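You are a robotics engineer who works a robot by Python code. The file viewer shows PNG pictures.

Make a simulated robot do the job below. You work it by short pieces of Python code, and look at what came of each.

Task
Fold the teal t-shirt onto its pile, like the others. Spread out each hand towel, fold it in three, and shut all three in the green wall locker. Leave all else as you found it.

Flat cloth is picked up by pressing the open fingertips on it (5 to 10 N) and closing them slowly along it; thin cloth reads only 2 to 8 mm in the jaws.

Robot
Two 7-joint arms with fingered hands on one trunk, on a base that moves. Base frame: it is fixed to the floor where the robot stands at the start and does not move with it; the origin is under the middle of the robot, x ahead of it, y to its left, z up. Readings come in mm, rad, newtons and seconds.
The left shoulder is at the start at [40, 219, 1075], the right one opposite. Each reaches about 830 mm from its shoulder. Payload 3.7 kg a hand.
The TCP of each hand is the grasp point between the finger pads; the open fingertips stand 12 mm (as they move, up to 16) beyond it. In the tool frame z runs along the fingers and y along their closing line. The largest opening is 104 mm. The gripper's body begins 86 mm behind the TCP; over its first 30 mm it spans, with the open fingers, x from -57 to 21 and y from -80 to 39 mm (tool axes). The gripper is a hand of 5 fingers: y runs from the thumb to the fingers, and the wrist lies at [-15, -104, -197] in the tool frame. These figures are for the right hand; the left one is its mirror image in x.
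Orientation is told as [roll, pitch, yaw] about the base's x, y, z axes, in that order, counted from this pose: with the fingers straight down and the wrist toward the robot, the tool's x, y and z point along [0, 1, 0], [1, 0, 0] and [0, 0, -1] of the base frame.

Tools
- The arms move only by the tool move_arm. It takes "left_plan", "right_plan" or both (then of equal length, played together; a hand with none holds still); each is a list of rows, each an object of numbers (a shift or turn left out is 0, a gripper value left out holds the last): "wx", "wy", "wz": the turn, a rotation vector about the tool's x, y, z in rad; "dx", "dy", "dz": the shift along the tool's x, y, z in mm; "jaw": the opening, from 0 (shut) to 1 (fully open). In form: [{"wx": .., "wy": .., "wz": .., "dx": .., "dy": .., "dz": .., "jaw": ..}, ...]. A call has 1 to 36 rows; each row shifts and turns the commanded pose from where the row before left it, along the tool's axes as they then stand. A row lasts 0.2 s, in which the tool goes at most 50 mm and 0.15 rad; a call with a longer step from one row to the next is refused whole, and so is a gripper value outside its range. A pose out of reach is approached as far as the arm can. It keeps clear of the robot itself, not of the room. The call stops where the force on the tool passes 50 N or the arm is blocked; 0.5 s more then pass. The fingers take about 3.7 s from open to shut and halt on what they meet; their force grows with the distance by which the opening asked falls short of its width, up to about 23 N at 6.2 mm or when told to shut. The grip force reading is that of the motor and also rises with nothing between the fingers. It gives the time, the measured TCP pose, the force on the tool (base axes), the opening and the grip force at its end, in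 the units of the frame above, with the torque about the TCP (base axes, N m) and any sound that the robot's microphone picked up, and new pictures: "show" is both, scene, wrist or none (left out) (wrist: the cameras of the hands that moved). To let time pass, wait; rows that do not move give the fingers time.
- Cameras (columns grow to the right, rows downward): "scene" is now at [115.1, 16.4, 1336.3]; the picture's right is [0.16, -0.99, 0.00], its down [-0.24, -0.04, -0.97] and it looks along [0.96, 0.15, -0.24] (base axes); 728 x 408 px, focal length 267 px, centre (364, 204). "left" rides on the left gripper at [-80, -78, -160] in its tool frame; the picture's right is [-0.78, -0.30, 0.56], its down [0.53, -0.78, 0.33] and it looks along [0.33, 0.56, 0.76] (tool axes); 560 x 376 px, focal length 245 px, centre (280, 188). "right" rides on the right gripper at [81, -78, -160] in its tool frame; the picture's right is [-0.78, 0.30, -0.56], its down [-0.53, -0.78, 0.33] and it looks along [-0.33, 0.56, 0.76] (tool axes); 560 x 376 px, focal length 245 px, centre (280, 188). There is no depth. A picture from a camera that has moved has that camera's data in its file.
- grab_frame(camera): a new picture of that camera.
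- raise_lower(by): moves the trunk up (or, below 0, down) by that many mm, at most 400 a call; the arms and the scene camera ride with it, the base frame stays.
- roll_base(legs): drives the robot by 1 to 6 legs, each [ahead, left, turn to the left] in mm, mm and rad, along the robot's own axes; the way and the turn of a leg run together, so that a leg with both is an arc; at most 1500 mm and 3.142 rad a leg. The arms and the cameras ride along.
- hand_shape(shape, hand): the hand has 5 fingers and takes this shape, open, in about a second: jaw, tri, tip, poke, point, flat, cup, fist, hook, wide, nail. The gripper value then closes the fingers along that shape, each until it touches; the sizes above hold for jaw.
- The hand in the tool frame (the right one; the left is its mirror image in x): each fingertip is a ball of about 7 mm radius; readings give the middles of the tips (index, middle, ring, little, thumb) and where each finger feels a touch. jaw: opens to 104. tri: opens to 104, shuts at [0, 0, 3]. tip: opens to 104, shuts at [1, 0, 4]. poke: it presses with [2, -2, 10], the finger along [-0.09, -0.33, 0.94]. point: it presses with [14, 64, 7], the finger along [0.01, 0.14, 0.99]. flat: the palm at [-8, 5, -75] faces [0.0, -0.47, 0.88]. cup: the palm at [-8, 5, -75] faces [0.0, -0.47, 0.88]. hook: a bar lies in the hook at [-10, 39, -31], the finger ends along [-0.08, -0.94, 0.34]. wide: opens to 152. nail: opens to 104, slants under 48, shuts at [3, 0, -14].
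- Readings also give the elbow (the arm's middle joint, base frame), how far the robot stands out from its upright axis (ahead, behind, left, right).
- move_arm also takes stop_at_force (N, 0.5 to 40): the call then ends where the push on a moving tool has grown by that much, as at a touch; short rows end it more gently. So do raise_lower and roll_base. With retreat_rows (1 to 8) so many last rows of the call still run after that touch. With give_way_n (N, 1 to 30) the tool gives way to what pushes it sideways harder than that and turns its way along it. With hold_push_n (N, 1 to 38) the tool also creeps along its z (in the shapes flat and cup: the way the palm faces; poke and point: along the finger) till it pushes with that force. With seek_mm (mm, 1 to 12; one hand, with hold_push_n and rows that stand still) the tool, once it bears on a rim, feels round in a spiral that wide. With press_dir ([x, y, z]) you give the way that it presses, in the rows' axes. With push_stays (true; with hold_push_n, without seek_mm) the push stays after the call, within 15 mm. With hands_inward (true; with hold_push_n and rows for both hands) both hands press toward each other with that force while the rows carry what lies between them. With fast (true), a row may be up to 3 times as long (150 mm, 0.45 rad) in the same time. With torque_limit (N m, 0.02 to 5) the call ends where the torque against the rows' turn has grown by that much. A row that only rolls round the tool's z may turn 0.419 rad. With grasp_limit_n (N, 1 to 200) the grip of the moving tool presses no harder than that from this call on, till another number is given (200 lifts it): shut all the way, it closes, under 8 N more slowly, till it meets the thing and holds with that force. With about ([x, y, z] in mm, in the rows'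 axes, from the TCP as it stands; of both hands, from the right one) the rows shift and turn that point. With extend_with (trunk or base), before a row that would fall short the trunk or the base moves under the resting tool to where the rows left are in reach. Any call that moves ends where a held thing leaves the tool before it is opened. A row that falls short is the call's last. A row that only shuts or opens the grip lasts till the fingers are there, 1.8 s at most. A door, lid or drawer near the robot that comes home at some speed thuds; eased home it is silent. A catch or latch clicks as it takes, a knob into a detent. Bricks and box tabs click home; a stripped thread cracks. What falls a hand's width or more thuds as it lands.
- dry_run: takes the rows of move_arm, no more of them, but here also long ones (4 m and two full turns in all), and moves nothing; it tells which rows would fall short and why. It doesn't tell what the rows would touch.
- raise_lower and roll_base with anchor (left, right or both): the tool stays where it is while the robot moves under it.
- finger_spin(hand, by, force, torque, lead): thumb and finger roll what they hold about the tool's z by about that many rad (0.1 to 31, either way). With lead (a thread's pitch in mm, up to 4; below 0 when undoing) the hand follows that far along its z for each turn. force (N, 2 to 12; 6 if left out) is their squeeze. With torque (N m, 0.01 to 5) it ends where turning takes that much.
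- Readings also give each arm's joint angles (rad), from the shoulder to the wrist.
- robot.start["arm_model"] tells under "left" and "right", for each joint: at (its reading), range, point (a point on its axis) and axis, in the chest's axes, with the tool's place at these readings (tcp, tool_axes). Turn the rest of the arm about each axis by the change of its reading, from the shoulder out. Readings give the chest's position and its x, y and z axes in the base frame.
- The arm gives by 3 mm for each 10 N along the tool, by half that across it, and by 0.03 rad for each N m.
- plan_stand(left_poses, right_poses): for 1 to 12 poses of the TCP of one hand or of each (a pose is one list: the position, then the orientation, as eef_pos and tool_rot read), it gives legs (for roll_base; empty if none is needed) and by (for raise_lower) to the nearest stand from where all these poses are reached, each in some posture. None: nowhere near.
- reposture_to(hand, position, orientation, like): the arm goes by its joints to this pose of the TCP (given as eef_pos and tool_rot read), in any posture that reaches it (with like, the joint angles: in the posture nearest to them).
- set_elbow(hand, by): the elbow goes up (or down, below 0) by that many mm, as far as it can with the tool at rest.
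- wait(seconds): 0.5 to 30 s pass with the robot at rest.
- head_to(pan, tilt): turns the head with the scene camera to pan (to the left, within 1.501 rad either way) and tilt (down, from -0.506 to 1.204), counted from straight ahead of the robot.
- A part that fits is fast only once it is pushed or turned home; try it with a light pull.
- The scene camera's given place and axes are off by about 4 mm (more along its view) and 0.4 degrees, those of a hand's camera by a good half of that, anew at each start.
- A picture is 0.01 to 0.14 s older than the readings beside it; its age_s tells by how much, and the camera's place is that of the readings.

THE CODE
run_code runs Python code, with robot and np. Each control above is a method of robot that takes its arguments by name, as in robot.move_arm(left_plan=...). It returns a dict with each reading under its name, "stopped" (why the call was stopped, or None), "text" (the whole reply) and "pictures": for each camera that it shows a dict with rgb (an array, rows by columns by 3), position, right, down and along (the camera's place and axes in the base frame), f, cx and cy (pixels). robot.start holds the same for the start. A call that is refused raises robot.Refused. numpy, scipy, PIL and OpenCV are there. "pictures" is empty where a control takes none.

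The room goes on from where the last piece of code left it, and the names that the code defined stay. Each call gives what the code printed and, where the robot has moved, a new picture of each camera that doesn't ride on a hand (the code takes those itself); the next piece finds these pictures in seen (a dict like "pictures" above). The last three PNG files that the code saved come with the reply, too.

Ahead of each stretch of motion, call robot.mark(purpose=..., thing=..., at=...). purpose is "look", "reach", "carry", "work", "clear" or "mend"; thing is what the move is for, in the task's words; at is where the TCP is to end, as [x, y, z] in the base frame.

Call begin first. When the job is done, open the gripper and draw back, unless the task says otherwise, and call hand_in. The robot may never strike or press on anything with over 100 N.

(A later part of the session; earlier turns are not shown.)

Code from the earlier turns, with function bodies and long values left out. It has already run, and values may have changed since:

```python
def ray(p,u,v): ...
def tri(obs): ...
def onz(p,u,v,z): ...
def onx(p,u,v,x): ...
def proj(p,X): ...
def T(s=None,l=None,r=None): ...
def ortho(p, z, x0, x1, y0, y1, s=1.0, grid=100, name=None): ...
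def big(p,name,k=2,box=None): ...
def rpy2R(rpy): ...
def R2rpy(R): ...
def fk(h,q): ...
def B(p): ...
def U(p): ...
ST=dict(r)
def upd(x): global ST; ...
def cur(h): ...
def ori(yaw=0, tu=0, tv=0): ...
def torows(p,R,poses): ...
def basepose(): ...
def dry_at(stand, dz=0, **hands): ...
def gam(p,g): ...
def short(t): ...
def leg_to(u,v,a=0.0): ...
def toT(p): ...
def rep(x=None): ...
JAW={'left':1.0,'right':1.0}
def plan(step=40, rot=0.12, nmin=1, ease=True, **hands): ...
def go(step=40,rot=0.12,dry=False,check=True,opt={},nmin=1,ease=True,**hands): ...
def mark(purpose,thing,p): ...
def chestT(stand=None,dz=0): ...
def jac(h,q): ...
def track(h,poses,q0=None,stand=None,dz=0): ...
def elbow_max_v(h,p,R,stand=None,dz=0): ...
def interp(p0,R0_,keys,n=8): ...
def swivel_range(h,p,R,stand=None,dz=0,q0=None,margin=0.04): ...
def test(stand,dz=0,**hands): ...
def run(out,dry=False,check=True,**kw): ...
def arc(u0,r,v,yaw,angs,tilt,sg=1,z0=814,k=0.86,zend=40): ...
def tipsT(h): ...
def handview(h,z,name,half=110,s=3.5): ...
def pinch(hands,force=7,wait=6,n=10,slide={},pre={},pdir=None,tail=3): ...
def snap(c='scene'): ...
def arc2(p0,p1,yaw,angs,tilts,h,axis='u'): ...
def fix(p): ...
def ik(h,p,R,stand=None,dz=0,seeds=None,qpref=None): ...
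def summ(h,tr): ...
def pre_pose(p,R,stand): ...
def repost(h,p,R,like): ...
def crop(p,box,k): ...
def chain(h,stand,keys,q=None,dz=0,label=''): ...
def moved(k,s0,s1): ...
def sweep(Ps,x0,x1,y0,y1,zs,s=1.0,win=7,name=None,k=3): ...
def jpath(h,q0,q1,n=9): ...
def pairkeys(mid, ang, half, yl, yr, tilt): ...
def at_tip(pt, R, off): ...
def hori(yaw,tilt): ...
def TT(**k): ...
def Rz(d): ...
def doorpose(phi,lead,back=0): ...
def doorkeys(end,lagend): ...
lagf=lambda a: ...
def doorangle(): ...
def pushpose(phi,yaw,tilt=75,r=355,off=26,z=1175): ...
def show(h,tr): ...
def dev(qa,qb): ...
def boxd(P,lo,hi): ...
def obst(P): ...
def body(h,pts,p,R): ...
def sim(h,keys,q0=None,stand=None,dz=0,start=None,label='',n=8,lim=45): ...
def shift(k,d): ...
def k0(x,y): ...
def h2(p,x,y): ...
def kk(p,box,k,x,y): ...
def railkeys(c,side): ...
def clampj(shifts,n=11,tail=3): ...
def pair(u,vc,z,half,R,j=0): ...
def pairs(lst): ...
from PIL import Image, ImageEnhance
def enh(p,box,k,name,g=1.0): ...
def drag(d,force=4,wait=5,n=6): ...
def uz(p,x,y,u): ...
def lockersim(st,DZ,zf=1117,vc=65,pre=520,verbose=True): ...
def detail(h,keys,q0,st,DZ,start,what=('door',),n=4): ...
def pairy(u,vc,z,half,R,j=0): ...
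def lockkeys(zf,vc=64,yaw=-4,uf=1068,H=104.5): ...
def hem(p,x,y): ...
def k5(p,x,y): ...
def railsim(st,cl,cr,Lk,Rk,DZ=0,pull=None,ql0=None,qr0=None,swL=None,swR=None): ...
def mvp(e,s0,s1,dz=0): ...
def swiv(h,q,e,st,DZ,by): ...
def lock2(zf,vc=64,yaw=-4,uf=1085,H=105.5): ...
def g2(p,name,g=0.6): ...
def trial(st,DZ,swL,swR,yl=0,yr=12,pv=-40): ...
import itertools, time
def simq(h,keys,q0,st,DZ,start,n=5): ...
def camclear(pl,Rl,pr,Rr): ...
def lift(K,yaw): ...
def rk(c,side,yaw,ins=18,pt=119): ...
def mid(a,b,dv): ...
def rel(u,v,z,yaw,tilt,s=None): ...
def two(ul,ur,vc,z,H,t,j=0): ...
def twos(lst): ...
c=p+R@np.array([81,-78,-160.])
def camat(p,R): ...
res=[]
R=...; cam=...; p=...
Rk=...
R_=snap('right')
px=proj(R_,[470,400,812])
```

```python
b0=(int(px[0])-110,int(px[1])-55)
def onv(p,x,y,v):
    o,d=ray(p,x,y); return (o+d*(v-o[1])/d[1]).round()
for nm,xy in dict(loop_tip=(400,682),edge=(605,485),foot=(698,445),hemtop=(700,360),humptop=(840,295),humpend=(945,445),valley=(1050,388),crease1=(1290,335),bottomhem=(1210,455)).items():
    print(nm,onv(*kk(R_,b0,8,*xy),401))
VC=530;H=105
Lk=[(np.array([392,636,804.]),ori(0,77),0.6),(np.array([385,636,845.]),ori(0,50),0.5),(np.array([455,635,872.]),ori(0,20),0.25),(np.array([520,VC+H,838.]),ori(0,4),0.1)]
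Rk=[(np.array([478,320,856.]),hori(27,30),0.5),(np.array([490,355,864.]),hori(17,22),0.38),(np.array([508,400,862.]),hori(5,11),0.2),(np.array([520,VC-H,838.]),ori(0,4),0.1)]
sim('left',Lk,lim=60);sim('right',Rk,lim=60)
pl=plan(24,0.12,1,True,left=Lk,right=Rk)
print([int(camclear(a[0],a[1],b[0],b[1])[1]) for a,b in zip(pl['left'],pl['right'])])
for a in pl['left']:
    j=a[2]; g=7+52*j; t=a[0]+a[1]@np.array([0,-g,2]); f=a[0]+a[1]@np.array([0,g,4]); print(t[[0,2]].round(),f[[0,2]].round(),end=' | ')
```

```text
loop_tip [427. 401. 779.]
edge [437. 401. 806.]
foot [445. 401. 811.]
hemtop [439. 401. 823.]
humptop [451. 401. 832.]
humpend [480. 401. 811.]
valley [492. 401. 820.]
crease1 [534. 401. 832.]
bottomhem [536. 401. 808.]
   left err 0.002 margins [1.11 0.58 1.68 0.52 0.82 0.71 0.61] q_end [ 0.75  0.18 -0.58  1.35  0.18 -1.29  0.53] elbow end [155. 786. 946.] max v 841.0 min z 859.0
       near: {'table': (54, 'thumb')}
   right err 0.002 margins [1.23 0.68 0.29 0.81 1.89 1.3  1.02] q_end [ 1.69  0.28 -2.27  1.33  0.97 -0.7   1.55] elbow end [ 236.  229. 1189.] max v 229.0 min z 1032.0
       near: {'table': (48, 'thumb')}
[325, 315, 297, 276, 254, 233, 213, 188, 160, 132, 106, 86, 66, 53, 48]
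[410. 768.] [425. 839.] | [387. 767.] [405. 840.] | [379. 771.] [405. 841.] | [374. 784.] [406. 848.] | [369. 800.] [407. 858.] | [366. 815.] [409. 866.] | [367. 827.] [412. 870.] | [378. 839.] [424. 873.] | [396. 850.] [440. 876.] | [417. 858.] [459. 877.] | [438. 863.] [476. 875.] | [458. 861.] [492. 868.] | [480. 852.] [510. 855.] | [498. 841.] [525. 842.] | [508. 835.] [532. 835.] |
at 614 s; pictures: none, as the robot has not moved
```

```python
CL=twos([(500,500,VC,864,106,8,0.35),(445,445,VC,862,108,14,0.62),(396,396,VC,834,108,26,0.72),(384,384,VC,812,108,52,0.74),(402,402,VC,800,108,72,0.72),(430,429,VC,802,108,80,0.6)])
for nm,Rk_ in dict(a=Rk,b=[(np.array([465,330,856.]),hori(20,40),0.5),(np.array([462,375,866.]),hori(4,38),0.38),(np.array([490,415,866.]),hori(0,20),0.2),Rk[-1]],c=[(np.array([455,325,858.]),hori(18,48),0.5),(np.array([450,375,870.]),hori(0,45),0.38),(np.array([485,415,868.]),hori(0,22),0.2),Rk[-1]]).items():
    q,e=sim('right',Rk_,lim=45,label=nm); q,e=sim('right',CL[1],q0=q,start=e,lim=45,label='  clamp')
    pl=plan(24,0.12,1,True,left=Lk,right=Rk_); print(min(int(camclear(a[0],a[1],b[0],b[1])[1]) for a,b in zip(pl['left'],pl['right'])))
```

```text
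a   right err 0.002 margins [1.23 0.68 0.29 0.81 1.89 1.3  1.02] q_end [ 1.69  0.28 -2.27  1.33  0.97 -0.7   1.55] elbow end [ 236.  229. 1189.] max v 229.0 min z 1032.0
       near: {}
  clamp   right err 0.002 margins [1.21 0.53 0.04 0.52 1.91 0.03 0.41] q_end [ 1.05  0.13 -2.52  1.19 -0.63 -1.97  2.59] elbow end [194. 272. 993.] max v 272.0 min z 993.0
       near: {}
48
b   right err 0.002 margins [1.78 0.81 1.12 0.64 2.09 0.86 1.09] q_end [ 1.19  0.41 -1.41  1.33  0.61 -1.09  1.08] elbow end [ 206.  193. 1056.] max v 193.0 min z 1018.0
       near: {}
  clamp   right err 0.002 margins [1.77 0.76 0.82 0.52 1.52 0.42 0.67] q_end [ 0.69  0.36 -1.75  1.19 -1.35 -1.58  2.33] elbow end [118. 209. 926.] max v 209.0 min z 926.0
       near: {}
48
c   right err 0.002 margins [1.6  0.74 1.5  0.61 1.99 0.8  1.15] q_end [ 0.98  0.34 -1.04  1.33  0.43 -1.2   0.86] elbow end [ 186.  212. 1001.] max v 212.0 min z 944.0
       near: {}
  clamp   right err 0.002 margins [1.56 0.75 1.2  0.52 1.22 0.63 0.68] q_end [ 0.48  0.36 -1.37  1.19 -1.64 -1.38  2.32] elbow end [ 72. 209. 895.] max v 210.0 min z 895.0
       near: {}
48
at 614 s; pictures: none, as the robot has not moved
```

```python
Rk=Rk_
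mark('mend','orange hand towel',Rk[-1][0])
x=go(step=24,left=Lk,right=Rk)
P=snap('scene');L=snap('left');R_=snap('right')
ortho(P,815,340,660,330,730,s=2.2,grid=20,name='b.png')
Image.fromarray(np.hstack([L['rgb'],R_['rgb']])).resize((1680,564),Image.LANCZOS).save('c.png')
print(tipsT('left').round(),tipsT('right').round())
```

```text
left joints allow a turn about the tool's z of: [1.571, -1.571] / right joints allow a turn about the tool's z of: [1.396, -1.571] / stops so far: 1
L [520.4 635.8 837.6] rpy [ 0. -4. -0.] gap 8.7 grip 0.0 F [-0.1, 0.4, -0.2] elbow [156. 794. 948.]
R [520.9 424.9 837.7] rpy [-0. -4. -0.] gap 8.7 grip 0.0 F [-0.6, 0.8, 0.3] elbow [ 190.  207. 1007.]
base [-1.11934e+02  5.20197e+02 -1.00000e-03] chest z 1162.6 t 618.7
[[532. 629. 834.]
 [534. 647. 834.]
 [534. 663. 838.]
 [534. 679. 851.]
 [508. 636. 834.]] [[533. 431. 835.]
 [534. 414. 835.]
 [534. 397. 838.]
 [535. 382. 850.]
 [508. 425. 835.]]
at 619 s; pictures: scene, b.png, c.png
```

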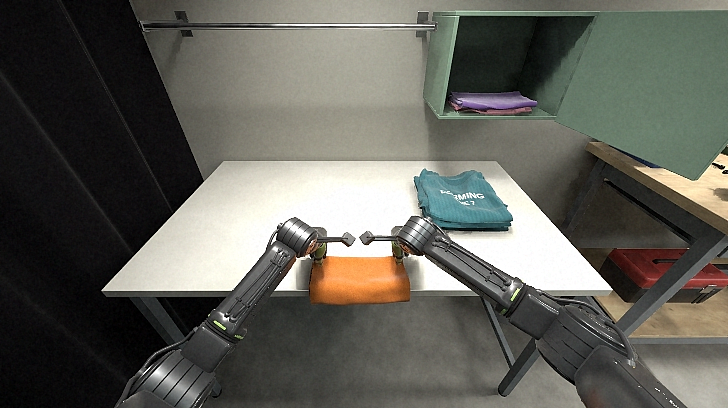

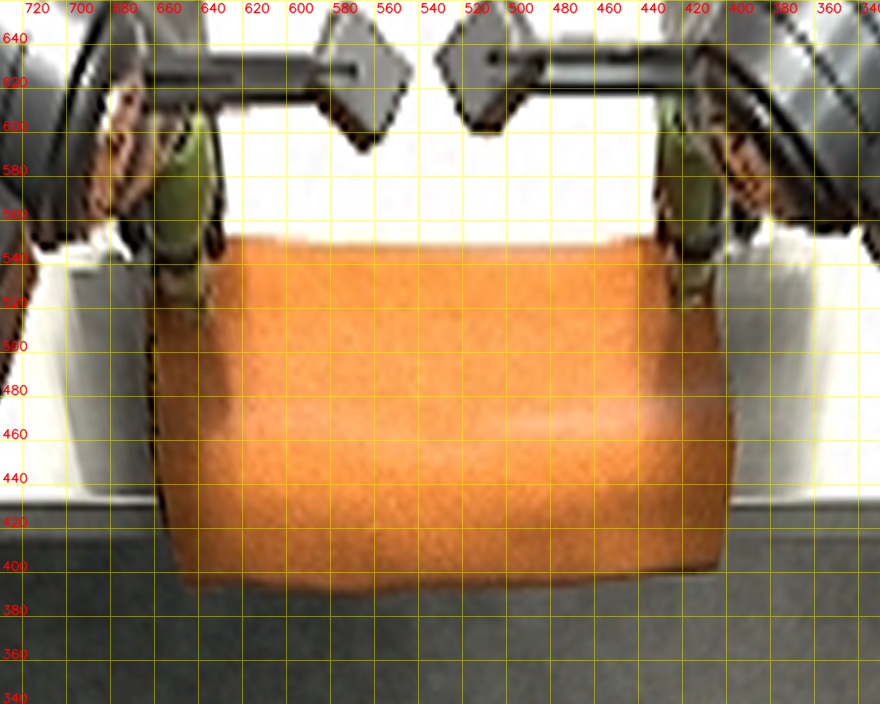

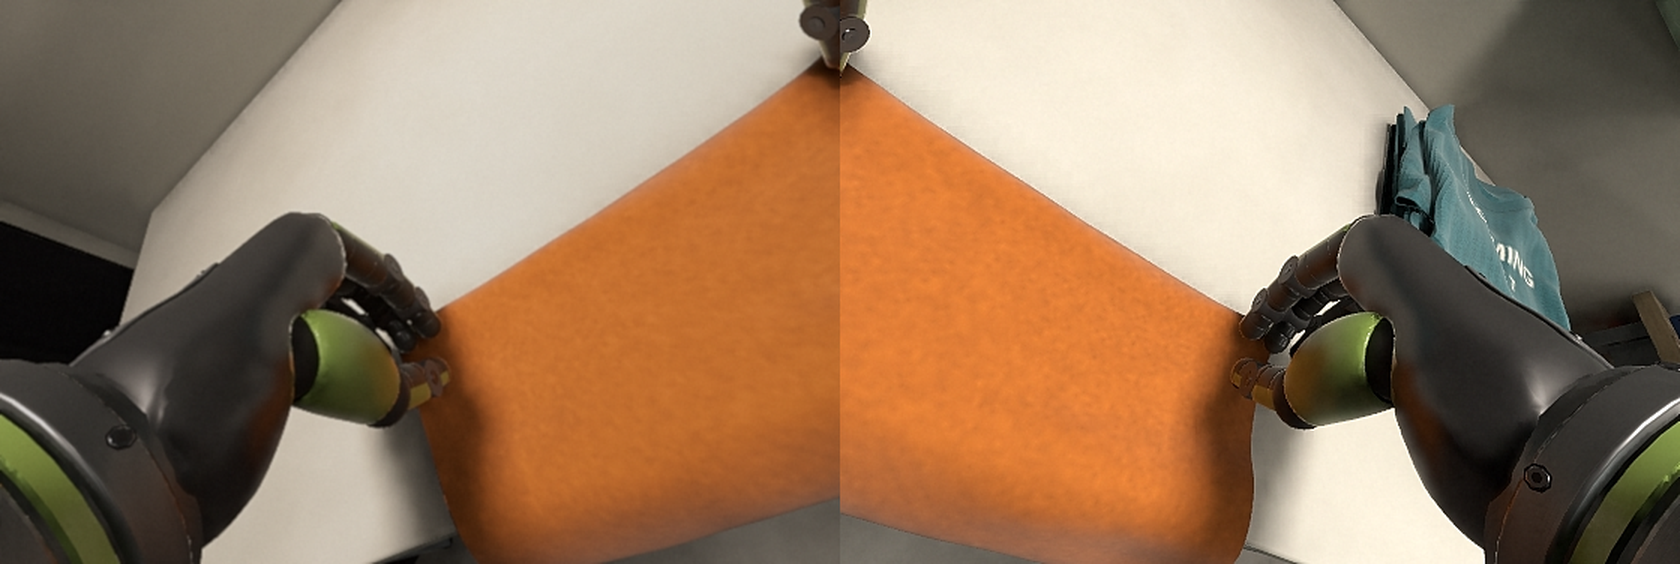

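```python
j=JAW['left']
x=rep(robot.move_arm(left_plan=[dict(jaw=j)]*8,right_plan=[dict(jaw=j)]*8,hold_push_n=4,push_stays=True))
if min(ST['left_ft_force'][2],ST['right_ft_force'][2])>2:
    rows={}
    for h in('left','right'):
        p,R=cur(h)
        def r_(du): 
            s=R.T@np.array([du,0,0.]); return dict(jaw=j,dx=float(s[0]),dy=float(s[1]),dz=float(s[2]))
        rows[h+'_plan']=[r_(0)]*2+[r_(-6)]*8+[r_(0)]*4+[r_(5.6)]*8+[r_(0)]
    x=rep(robot.move_arm(hold_push_n=4,**rows))
P=snap('scene');L=snap('left');R_=snap('right')
ortho(P,815,340,660,330,730,s=2.2,grid=20,name='b.png')
enh(P,(300,245,420,315),10,'a.png',1.6)
Image.fromarray(np.hstack([L['rgb'],R_['rgb']])).resize((1680,564),Image.LANCZOS).save('c.png')
```

```text
left_mean force: [0.01, 0.4, 0.26] / left_still pressing with: 4 / right_mean force: [-0.4, 0.73, 0.27] / right_still pressing with: 4 / left joints allow a turn about the tool's z of: [1.571, -1.396] / right joints allow a turn about the tool's z of: [1.396, -1.571] / stops so far: 1
L [520.9 635.8 824.4] rpy [ 0. -4. -0.] gap 8.7 grip 0.0 F [0.0, 0.3, 1.9] elbow [152. 793. 945.]
R [521.3 424.7 825.2] rpy [-0. -4. -0.] gap 8.7 grip 0.1 F [-0.8, 0.6, 1.2] elbow [ 188.  210. 1002.]
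base [-1.11934e+02  5.20197e+02 -1.00000e-03] chest z 1162.7 t 620.8
at 621 s; pictures: scene, b.png, a.png, c.png
```

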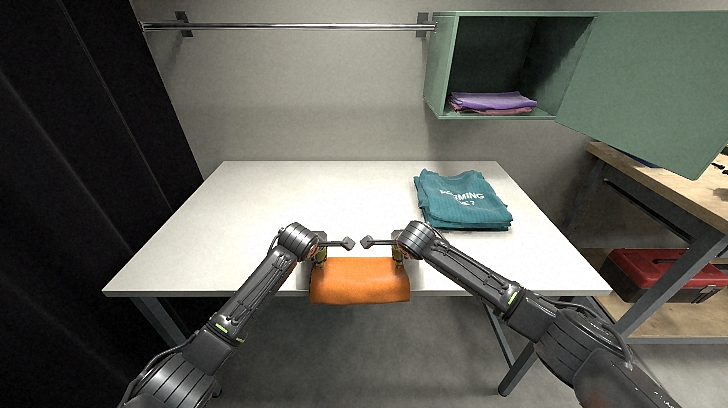

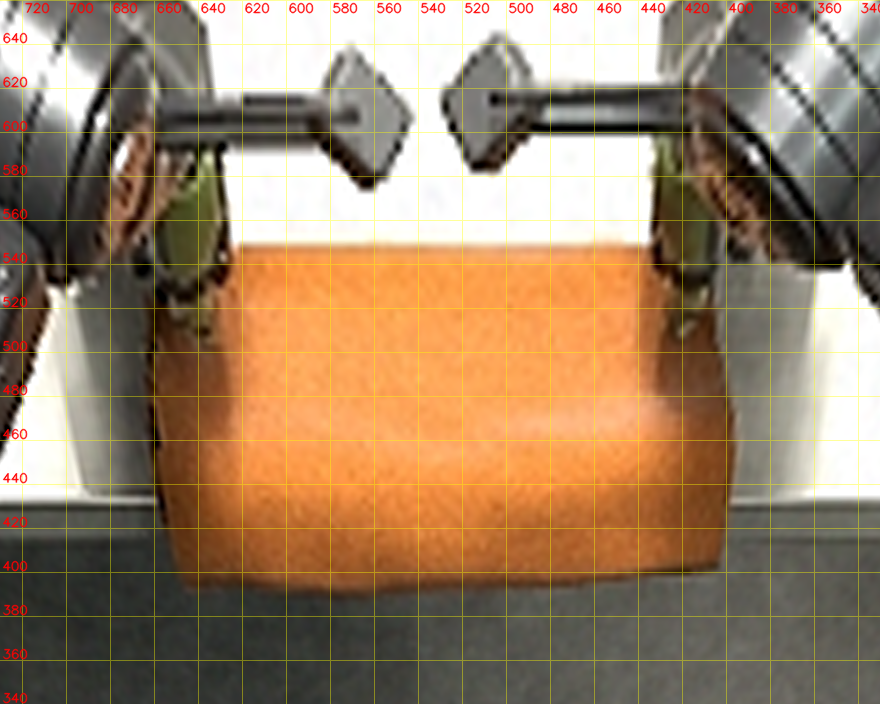

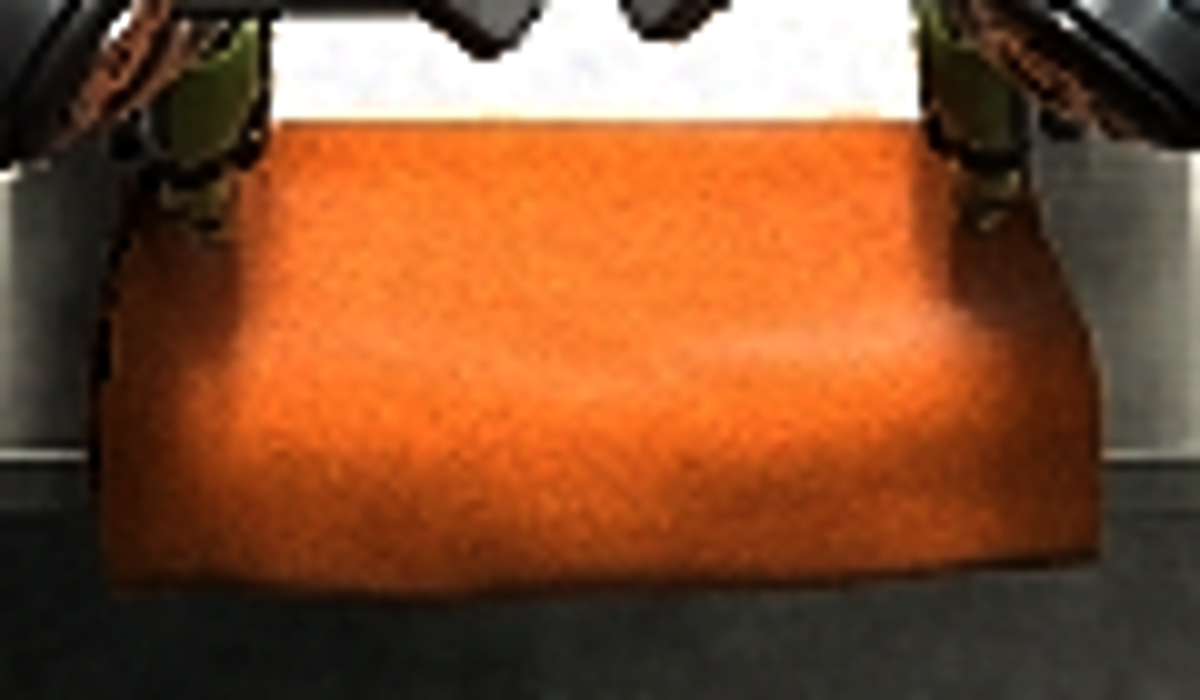

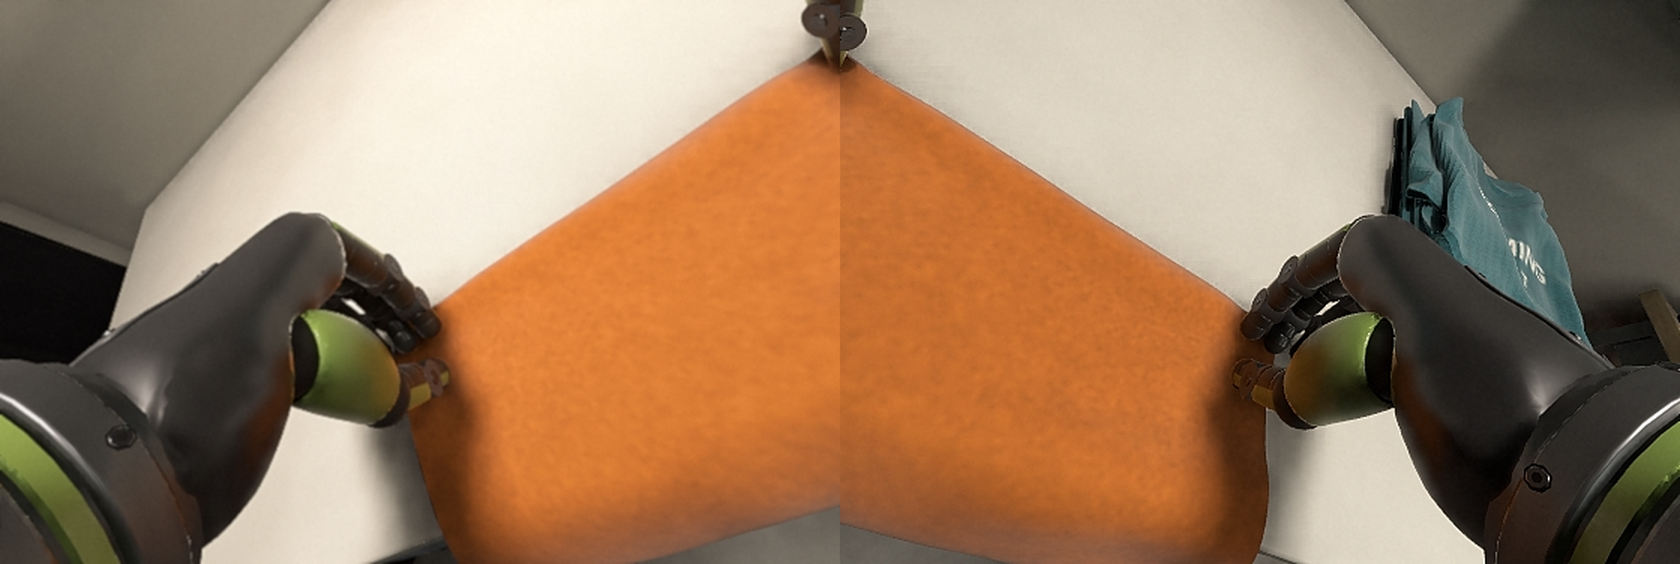

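```python
rows={}
for h in('left','right'):
    p,R=cur(h)
    def r_(du): 
        s=R.T@np.array([du,0,0.]); return dict(jaw=j,dx=float(s[0]),dy=float(s[1]),dz=float(s[2]))
    rows[h+'_plan']=[r_(0)]*3+[r_(-6)]*8+[r_(0)]*4+[r_(5.6)]*8+[r_(0)]
x=rep(robot.move_arm(hold_push_n=4,push_stays=True,**rows))
P=snap('scene');L=snap('left');R_=snap('right')
ortho(P,815,340,660,330,730,s=2.2,grid=20,name='b.png')
enh(P,(300,245,420,315),10,'a.png',1.6)
Image.fromarray(np.hstack([L['rgb'],R_['rgb']])).resize((1680,564),Image.LANCZOS).save('c.png')
```

```text
left_still pressing with: 4 / right_still pressing with: 4 / left joints allow a turn about the tool's z of: [1.571, -1.571] / right joints allow a turn about the tool's z of: [1.396, -1.571] / stops so far: 1
L [517.6 635.3 822. ] rpy [ 0. -4. -0.] gap 4.4 grip 0.9 F [-1.1, 0.4, 3.1] elbow [150. 791. 942.]
R [517.6 425.1 820.7] rpy [-0. -4.  0.] gap 6.5 grip 0.1 F [-1.6, 0.4, 3.8] elbow [185. 211. 997.]
base [-1.11934e+02  5.20197e+02 -1.00000e-03] chest z 1162.7 t 625.8
at 626 s; pictures: scene, b.png, a.png, c.png
```

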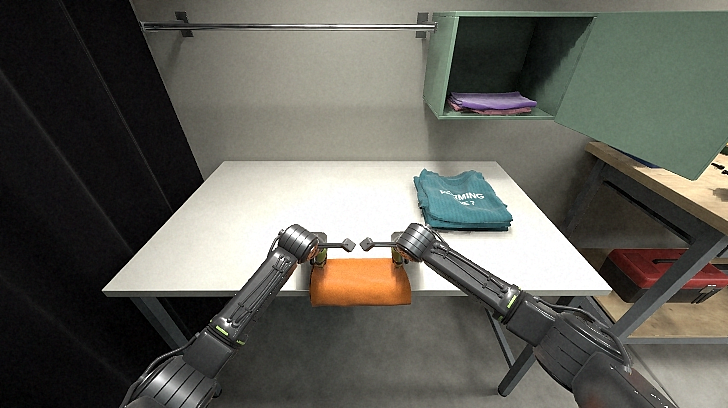

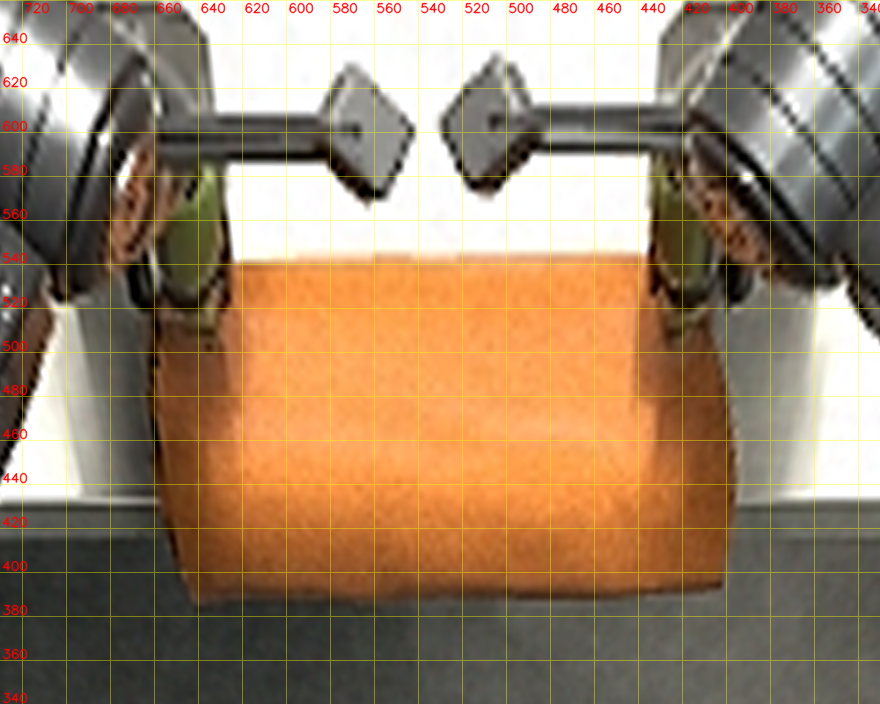

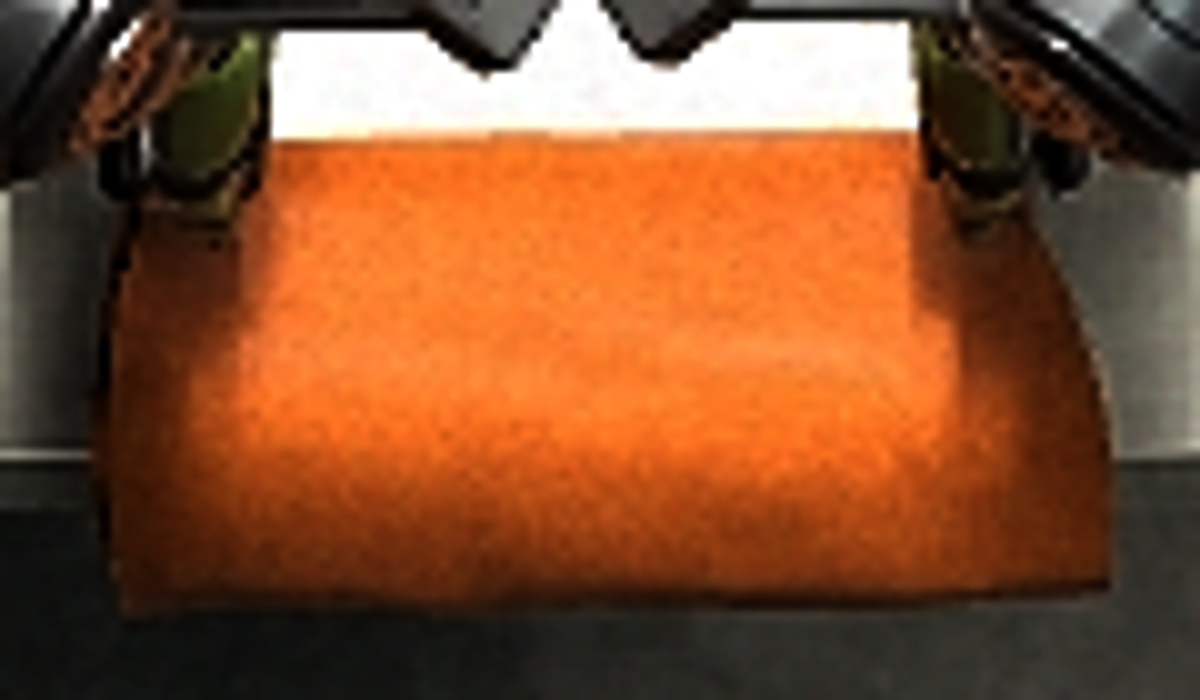

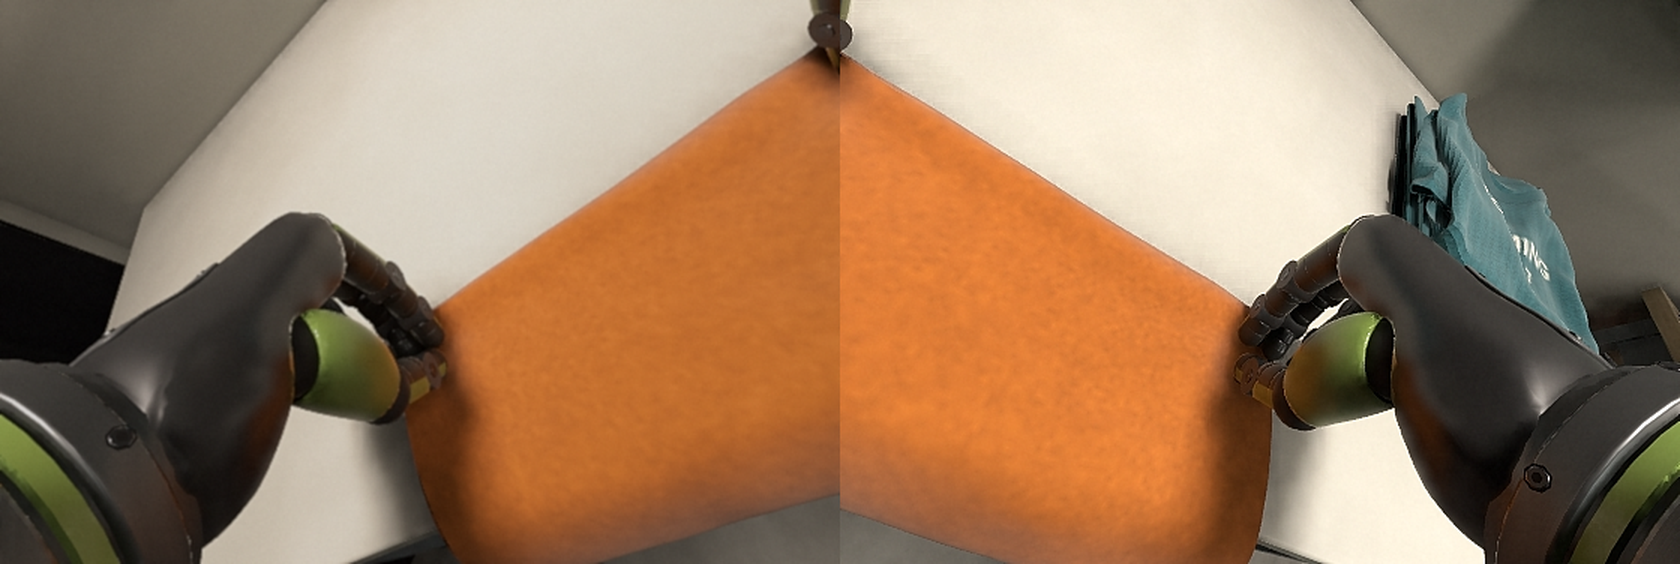

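```python
Rk=[(np.array([512,422,846.]),ori(0,8),0.2),(np.array([475,385,866.]),hori(2,30),0.4),(np.array([462,335,858.]),hori(20,42),0.55),(np.array([466,300,848.]),hori(34,38),0.62)]
sim('right',Rk,lim=60)
mark('look','orange hand towel',Rk[-1][0])
x=go(step=24,right=Rk)
R_=snap('right');g2(R_,'a.png',0.7)
px=proj(R_,[465,400,812]);print(px);b0=(int(px[0])-110,int(px[1])-55)
enh(R_,(b0[0],b0[1],b0[0]+180,b0[1]+120),8,'b.png',0.8)
```

```text
right err 0.002 margins [1.66 0.74 1.47 0.67 2.45 0.8  1.6 ] q_end [ 0.7   1.   -1.1   1.58 -0.29  0.05  1.4 ] elbow end [  56.   45. 1026.] max v 211.0 min z 968.0
       near: {'table': (44, 'fing')}
    left_still pressing with: 4 / right joints allow a turn about the tool's z of: [3.316, -4.712] / stops so far: 1
L [518.2 634.9 821.8] rpy [ 0. -4. -0.] gap 4.4 grip 0.7 F [-0.9, 0.8, 3.8] elbow [150. 791. 942.]
R [466.9 298.6 846.7] rpy [ -0. -38.  34.] gap 62.5 grip 0.0 F [0.1, 0.4, -0.1] elbow [  58.   41. 1026.]
base [-1.11934e+02  5.20197e+02 -1.00000e-03] chest z 1162.5 t 628.9
[173.91188412 181.12330227]
at 629 s; pictures: scene, a.png, b.png
```

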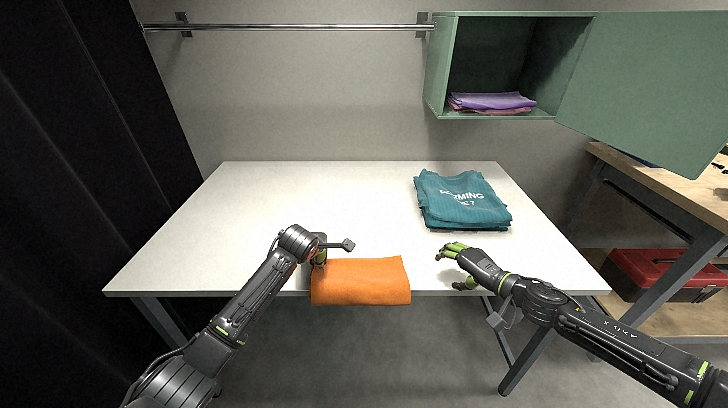

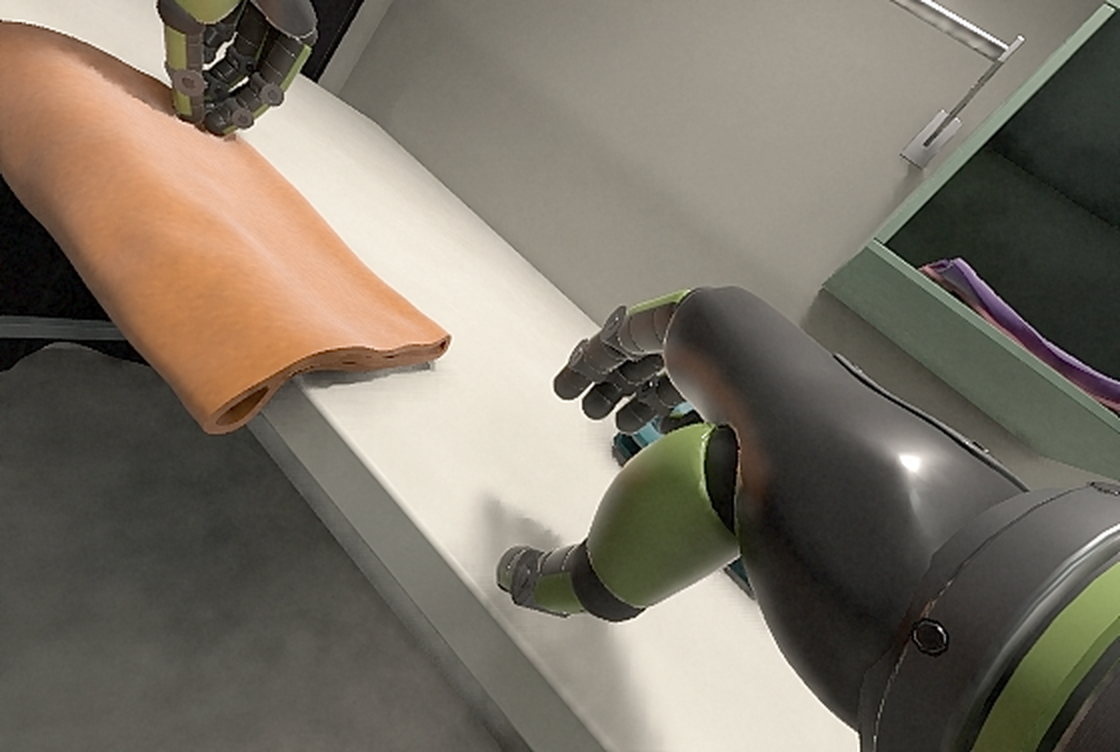

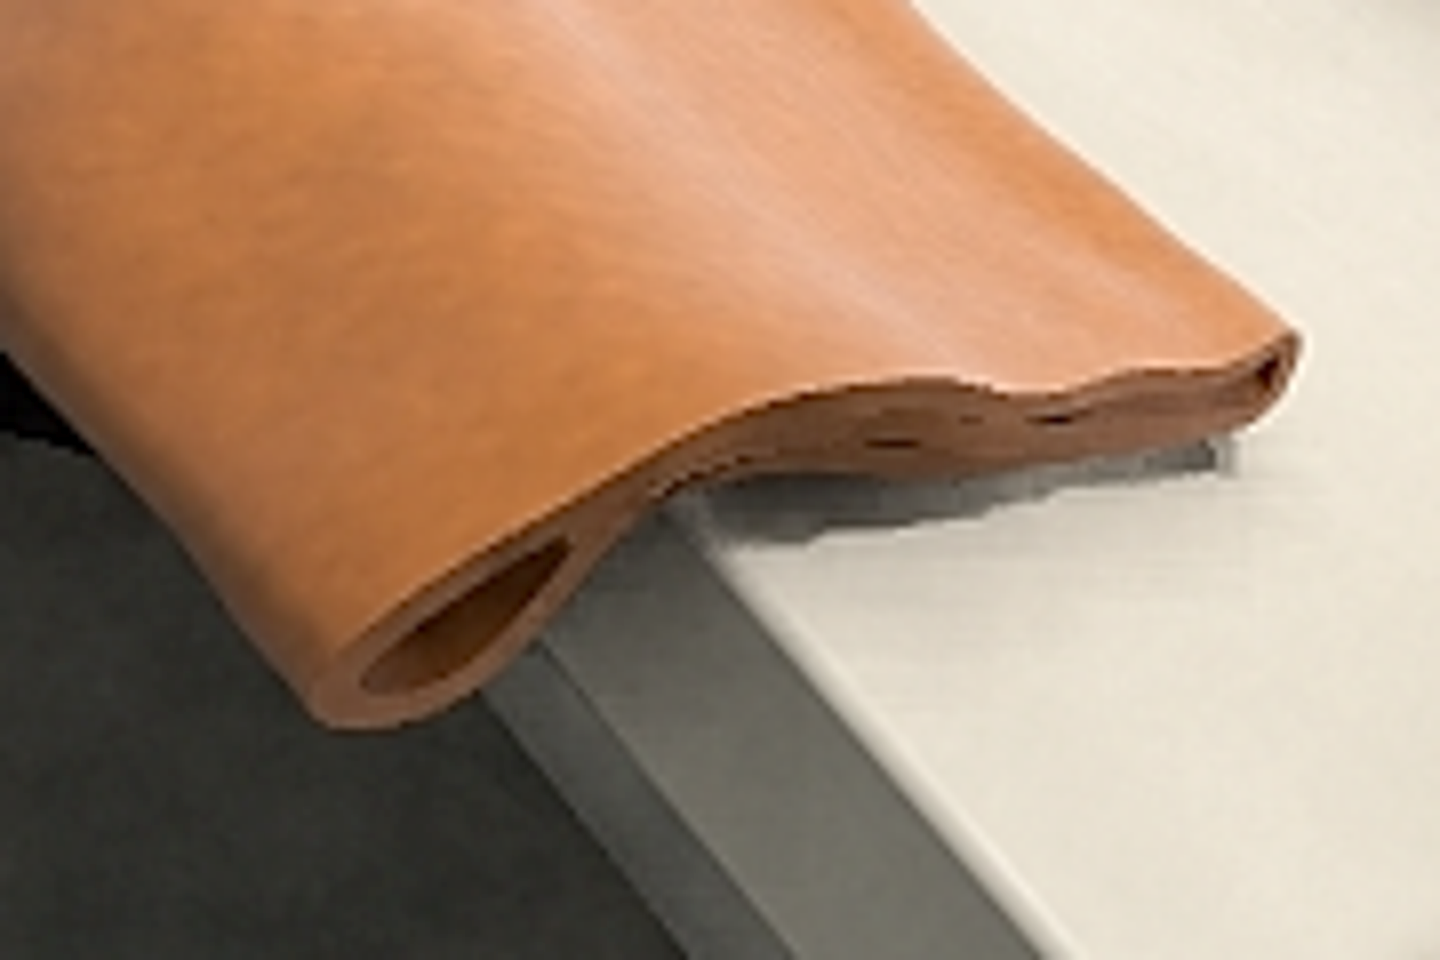

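```python
P=snap('scene')
for v in (400,404,408):
  print(v,{nm:onv(*kk(R_,b0,8,*xy),v)[[0,2]].tolist() for nm,xy in dict(loop_tip=(330,715),hem=(572,543),edge=(690,490),top=(800,395),crease1=(1300,345),bottomhem=(1235,455)).items()})
print('table edge px',[ (proj(R_,[442,v,800])-np.array(b0))*8 for v in (380,390,400,410)])
ortho(P,805,340,660,330,730,s=2.2,grid=20,name='b.png')
print(onz(R_,*kk(R_,b0,8,720,555)[1:],800),onz(R_,*kk(R_,b0,8,1060,955)[1:],800))
```

```text
400 {'loop_tip': [417.0, 778.0], 'hem': [431.0, 799.0], 'edge': [441.0, 806.0], 'top': [447.0, 819.0], 'crease1': [531.0, 830.0], 'bottomhem': [535.0, 809.0]}
404 {'loop_tip': [421.0, 773.0], 'hem': [436.0, 795.0], 'edge': [446.0, 802.0], 'top': [453.0, 816.0], 'crease1': [538.0, 827.0], 'bottomhem': [543.0, 805.0]}
408 {'loop_tip': [425.0, 768.0], 'hem': [441.0, 791.0], 'edge': [451.0, 798.0], 'top': [458.0, 812.0], 'crease1': [546.0, 824.0], 'bottomhem': [551.0, 801.0]}
table edge px [array([775.902168  , 661.06255125]), array([719.04620911, 594.10794802]), array([663.47951   , 528.67160036]), array([609.15870961, 464.70244552])]
[445.94661498 396.10590402 800.        ] [445.72112982 337.83247205 800.        ]
at 629 s; pictures: b.png
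```

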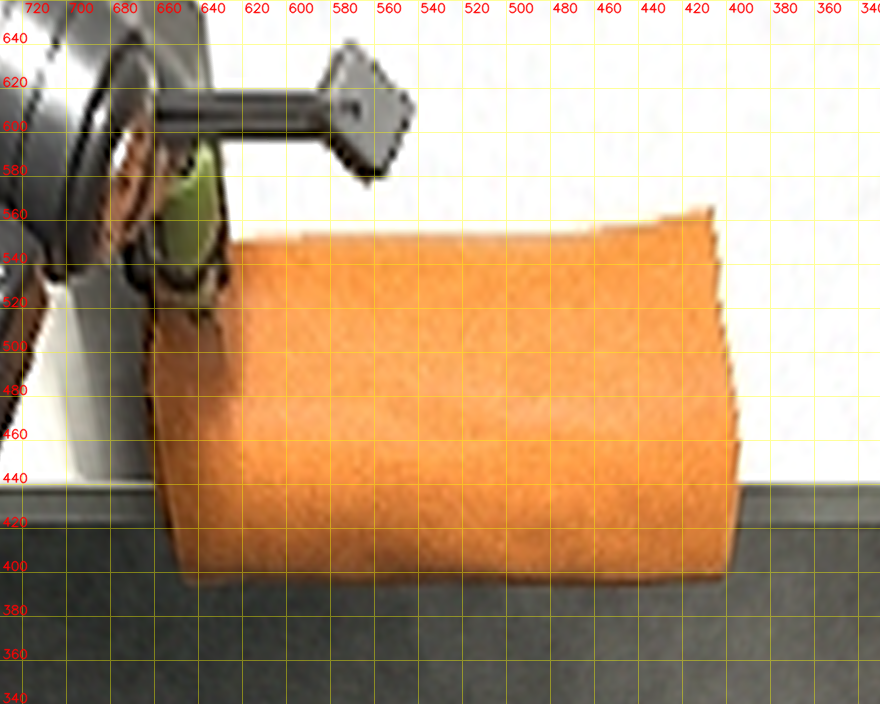

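```python
VC=526.5;H=108;vl=VC+H;vr=VC-H
Lk=[(np.array([513,635,848.]),ori(0,7),0.2),(np.array([450,vl,866.]),ori(0,16),0.58),(np.array([398,vl,836.]),ori(0,28),0.7),(np.array([386,vl,808.]),ori(0,54),0.72),(np.array([404,vl,798.]),ori(0,72),0.7),(np.array([438,vl,798.]),ori(0,76),0.66)]
Rk=[(np.array([460,310,851.]),hori(29,41),0.64),(np.array([432,352,856.]),hori(14,50),0.68),(np.array([398,398,836.]),hori(3,54),0.7),(np.array([386,vr,808.]),ori(0,62),0.72),(np.array([404,vr,798.]),ori(0,72),0.7),(np.array([438,vr,798.]),ori(0,76),0.66)]
sim('left',Lk,lim=60);sim('right',Rk,lim=60)
pl=plan(24,0.12,1,True,left=Lk,right=Rk)
print([int(camclear(a[0],a[1],b[0],b[1])[1]) for a,b in zip(pl['left'],pl['right'])])
for h in pl:
  print(h)
  for a in pl[h]:
    g=7+52*a[2]; t=a[0]+a[1]@np.array([0,-g,2]); f=a[0]+a[1]@np.array([0,g,4]); print(t.round().astype(int),f[[0,2]].round().astype(int),end=' | ')
```

```text
left err 0.002 margins [1.11 0.6  1.73 0.5  0.85 0.67 0.63] q_end [ 0.22  0.28 -0.83  1.24 -2.02 -1.01  2.37] elbow end [  8. 812. 864.] max v 851.0 min z 858.0
       near: {'table': (42, 'fing')}
   right err 0.002 margins [1.04 0.6  1.49 0.62 0.74 1.05 0.61] q_end [ 0.18  0.21 -0.75  1.23 -2.12 -0.96  2.39] elbow end [ -1. 249. 858.] max v 249.0 min z 850.0
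       near: {'table': (42, 'fing')}
[308, 290, 260, 226, 192, 153, 120, 101, 84, 70, 60, 56, 54, 54, 54, 54]
left
[503 635 832] [532 833] | [490 635 847] [530 850] | [462 635 853] [515 862] | [429 635 855] [495 870] | [402 634 850] [476 872] | [378 634 833] [453 863] | [361 634 815] [439 853] | [358 634 802] [432 849] | [357 634 790] [425 846] | [358 634 780] [420 843] | [361 634 771] [415 842] | [369 634 764] [414 840] | [381 634 758] [417 838] | [397 634 756] [424 838] | [418 634 757] [441 837] | [430 634 757] [452 837] | right
[439 288 822] [492 871] | [432 301 823] [486 876] | [423 318 824] [478 881] | [412 337 823] [467 885] | [400 356 820] [455 885] | [385 378 811] [439 878] | [375 396 801] [427 869] | [371 404 792] [421 863] | [368 411 783] [416 856] | [367 416 775] [413 850] | [367 418 768] [410 845] | [373 418 762] [411 842] | [383 418 758] [416 839] | [397 418 756] [424 838] | [418 418 757] [441 837] | [430 418 757] [452 837] |
at 629 s; pictures: none, as the robot has not moved
```

```python
mark('reach','orange hand towel',np.array([436,vr,813.]))
x=go(step=24,left=Lk,right=Rk)
P=snap('scene');L=snap('left');R_=snap('right')
ortho(P,815,340,660,330,730,s=2.2,grid=20,name='b.png')
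Image.fromarray((255*(np.hstack([L['rgb'],R_['rgb']])/255.)**0.6).astype(np.uint8)).resize((1680,564),Image.LANCZOS).save('c.png')
```

```text
left joints allow a turn about the tool's z of: [5.236, -1.396] / right joints allow a turn about the tool's z of: [1.222, -5.236] / stops so far: 1
L [437.4 635.1 795.4] rpy [ -1. -76.   1.] gap 69.3 grip 0.0 F [-0.1, 0.3, -0.6] elbow [  5. 809. 864.]
R [438.3 419.7 799.4] rpy [  0. -76.  -1.] gap 67.8 grip 0.0 F [0.2, 0.7, -0.1] elbow [  5. 243. 860.]
base [-1.11934e+02  5.20197e+02 -1.00000e-03] chest z 1162.8 t 633.2
at 633 s; pictures: scene, b.png, c.png
```

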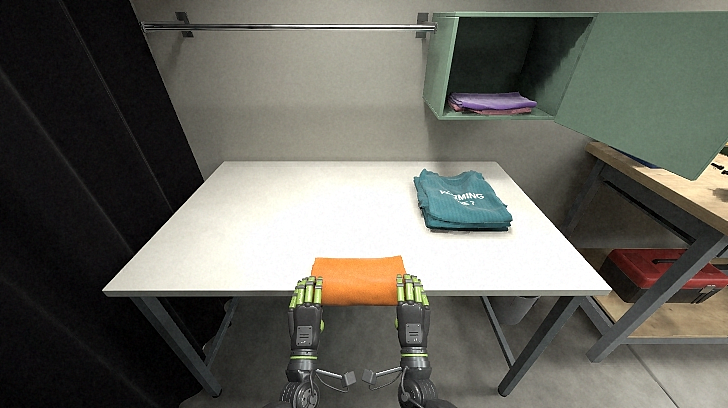

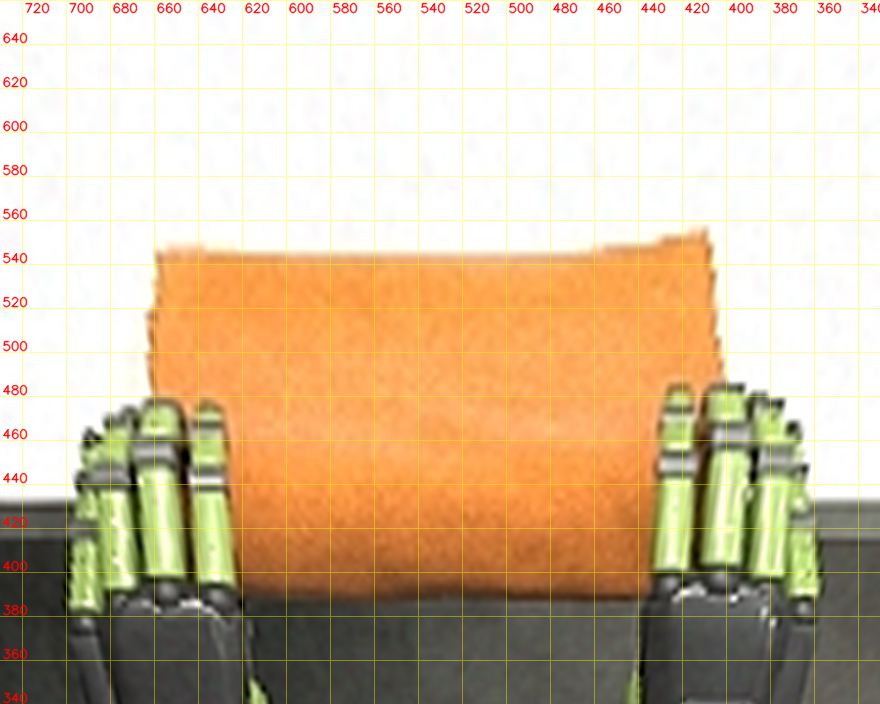

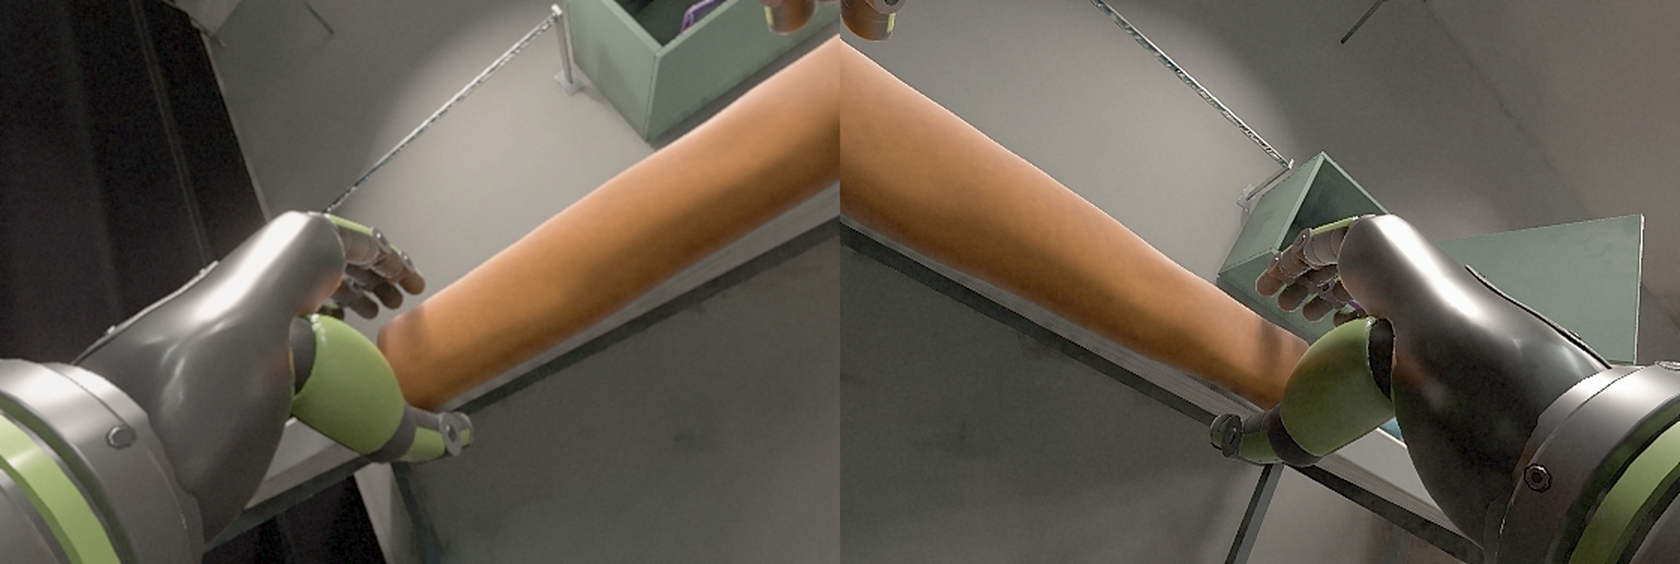

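```python
pl=plan(3,0.02,11,False,left=[(np.array([436,vl,813.]),ori(0,67),0.0)],right=[(np.array([437,vr,813.]),ori(0,67),0.0)])
for h in pl: pl[h]=pl[h]+[pl[h][-1]]*3
x=run(pl)
for k in ST:
    if 'fingertips' in k: print(k,ST[k])
P=snap('scene');L=snap('left');R_=snap('right')
ortho(P,815,340,660,330,730,s=2.2,grid=20,name='b.png')
Image.fromarray((255*(np.hstack([L['rgb'],R_['rgb']])/255.)**0.6).astype(np.uint8)).resize((1680,564),Image.LANCZOS).save('c.png')
```

```text
left_mean force: [0.14, 0.28, 0.86] / right_mean force: [-0.14, 0.7, 0.2] / left joints allow a turn about the tool's z of: [5.411, -1.222] / right joints allow a turn about the tool's z of: [0.873, -5.411] / stops so far: 1
L [436.5 634.4 813.9] rpy [ -0. -67.   0.] gap 2.7 grip 22.9 F [0.0, 0.8, 1.1] elbow [-19. 816. 860.]
R [436.3 418.8 813.2] rpy [ -0. -67.  -0.] gap 0.0 grip 23.0 F [0.0, 0.4, 0.7] elbow [-23. 241. 854.]
base [-1.11934e+02  5.20197e+02 -1.00000e-03] chest z 1162.5 t 636.9
left_fingertips [[-15.2, 6.8, 4.3], [10.8, 8.4, 4.4], [27.9, 0.3, -0.3], [42.6, 2.9, -12.0], [-3.1, -12.1, 1.6]]
right_fingertips [[5.1, 5.0, 4.6], [-11.0, 5.7, 5.1], [-27.9, -0.3, 0.1], [-43.6, 1.3, -11.9], [0.1, -15.2, 3.3]]
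at 637 s; pictures: scene, b.png, c.png
```

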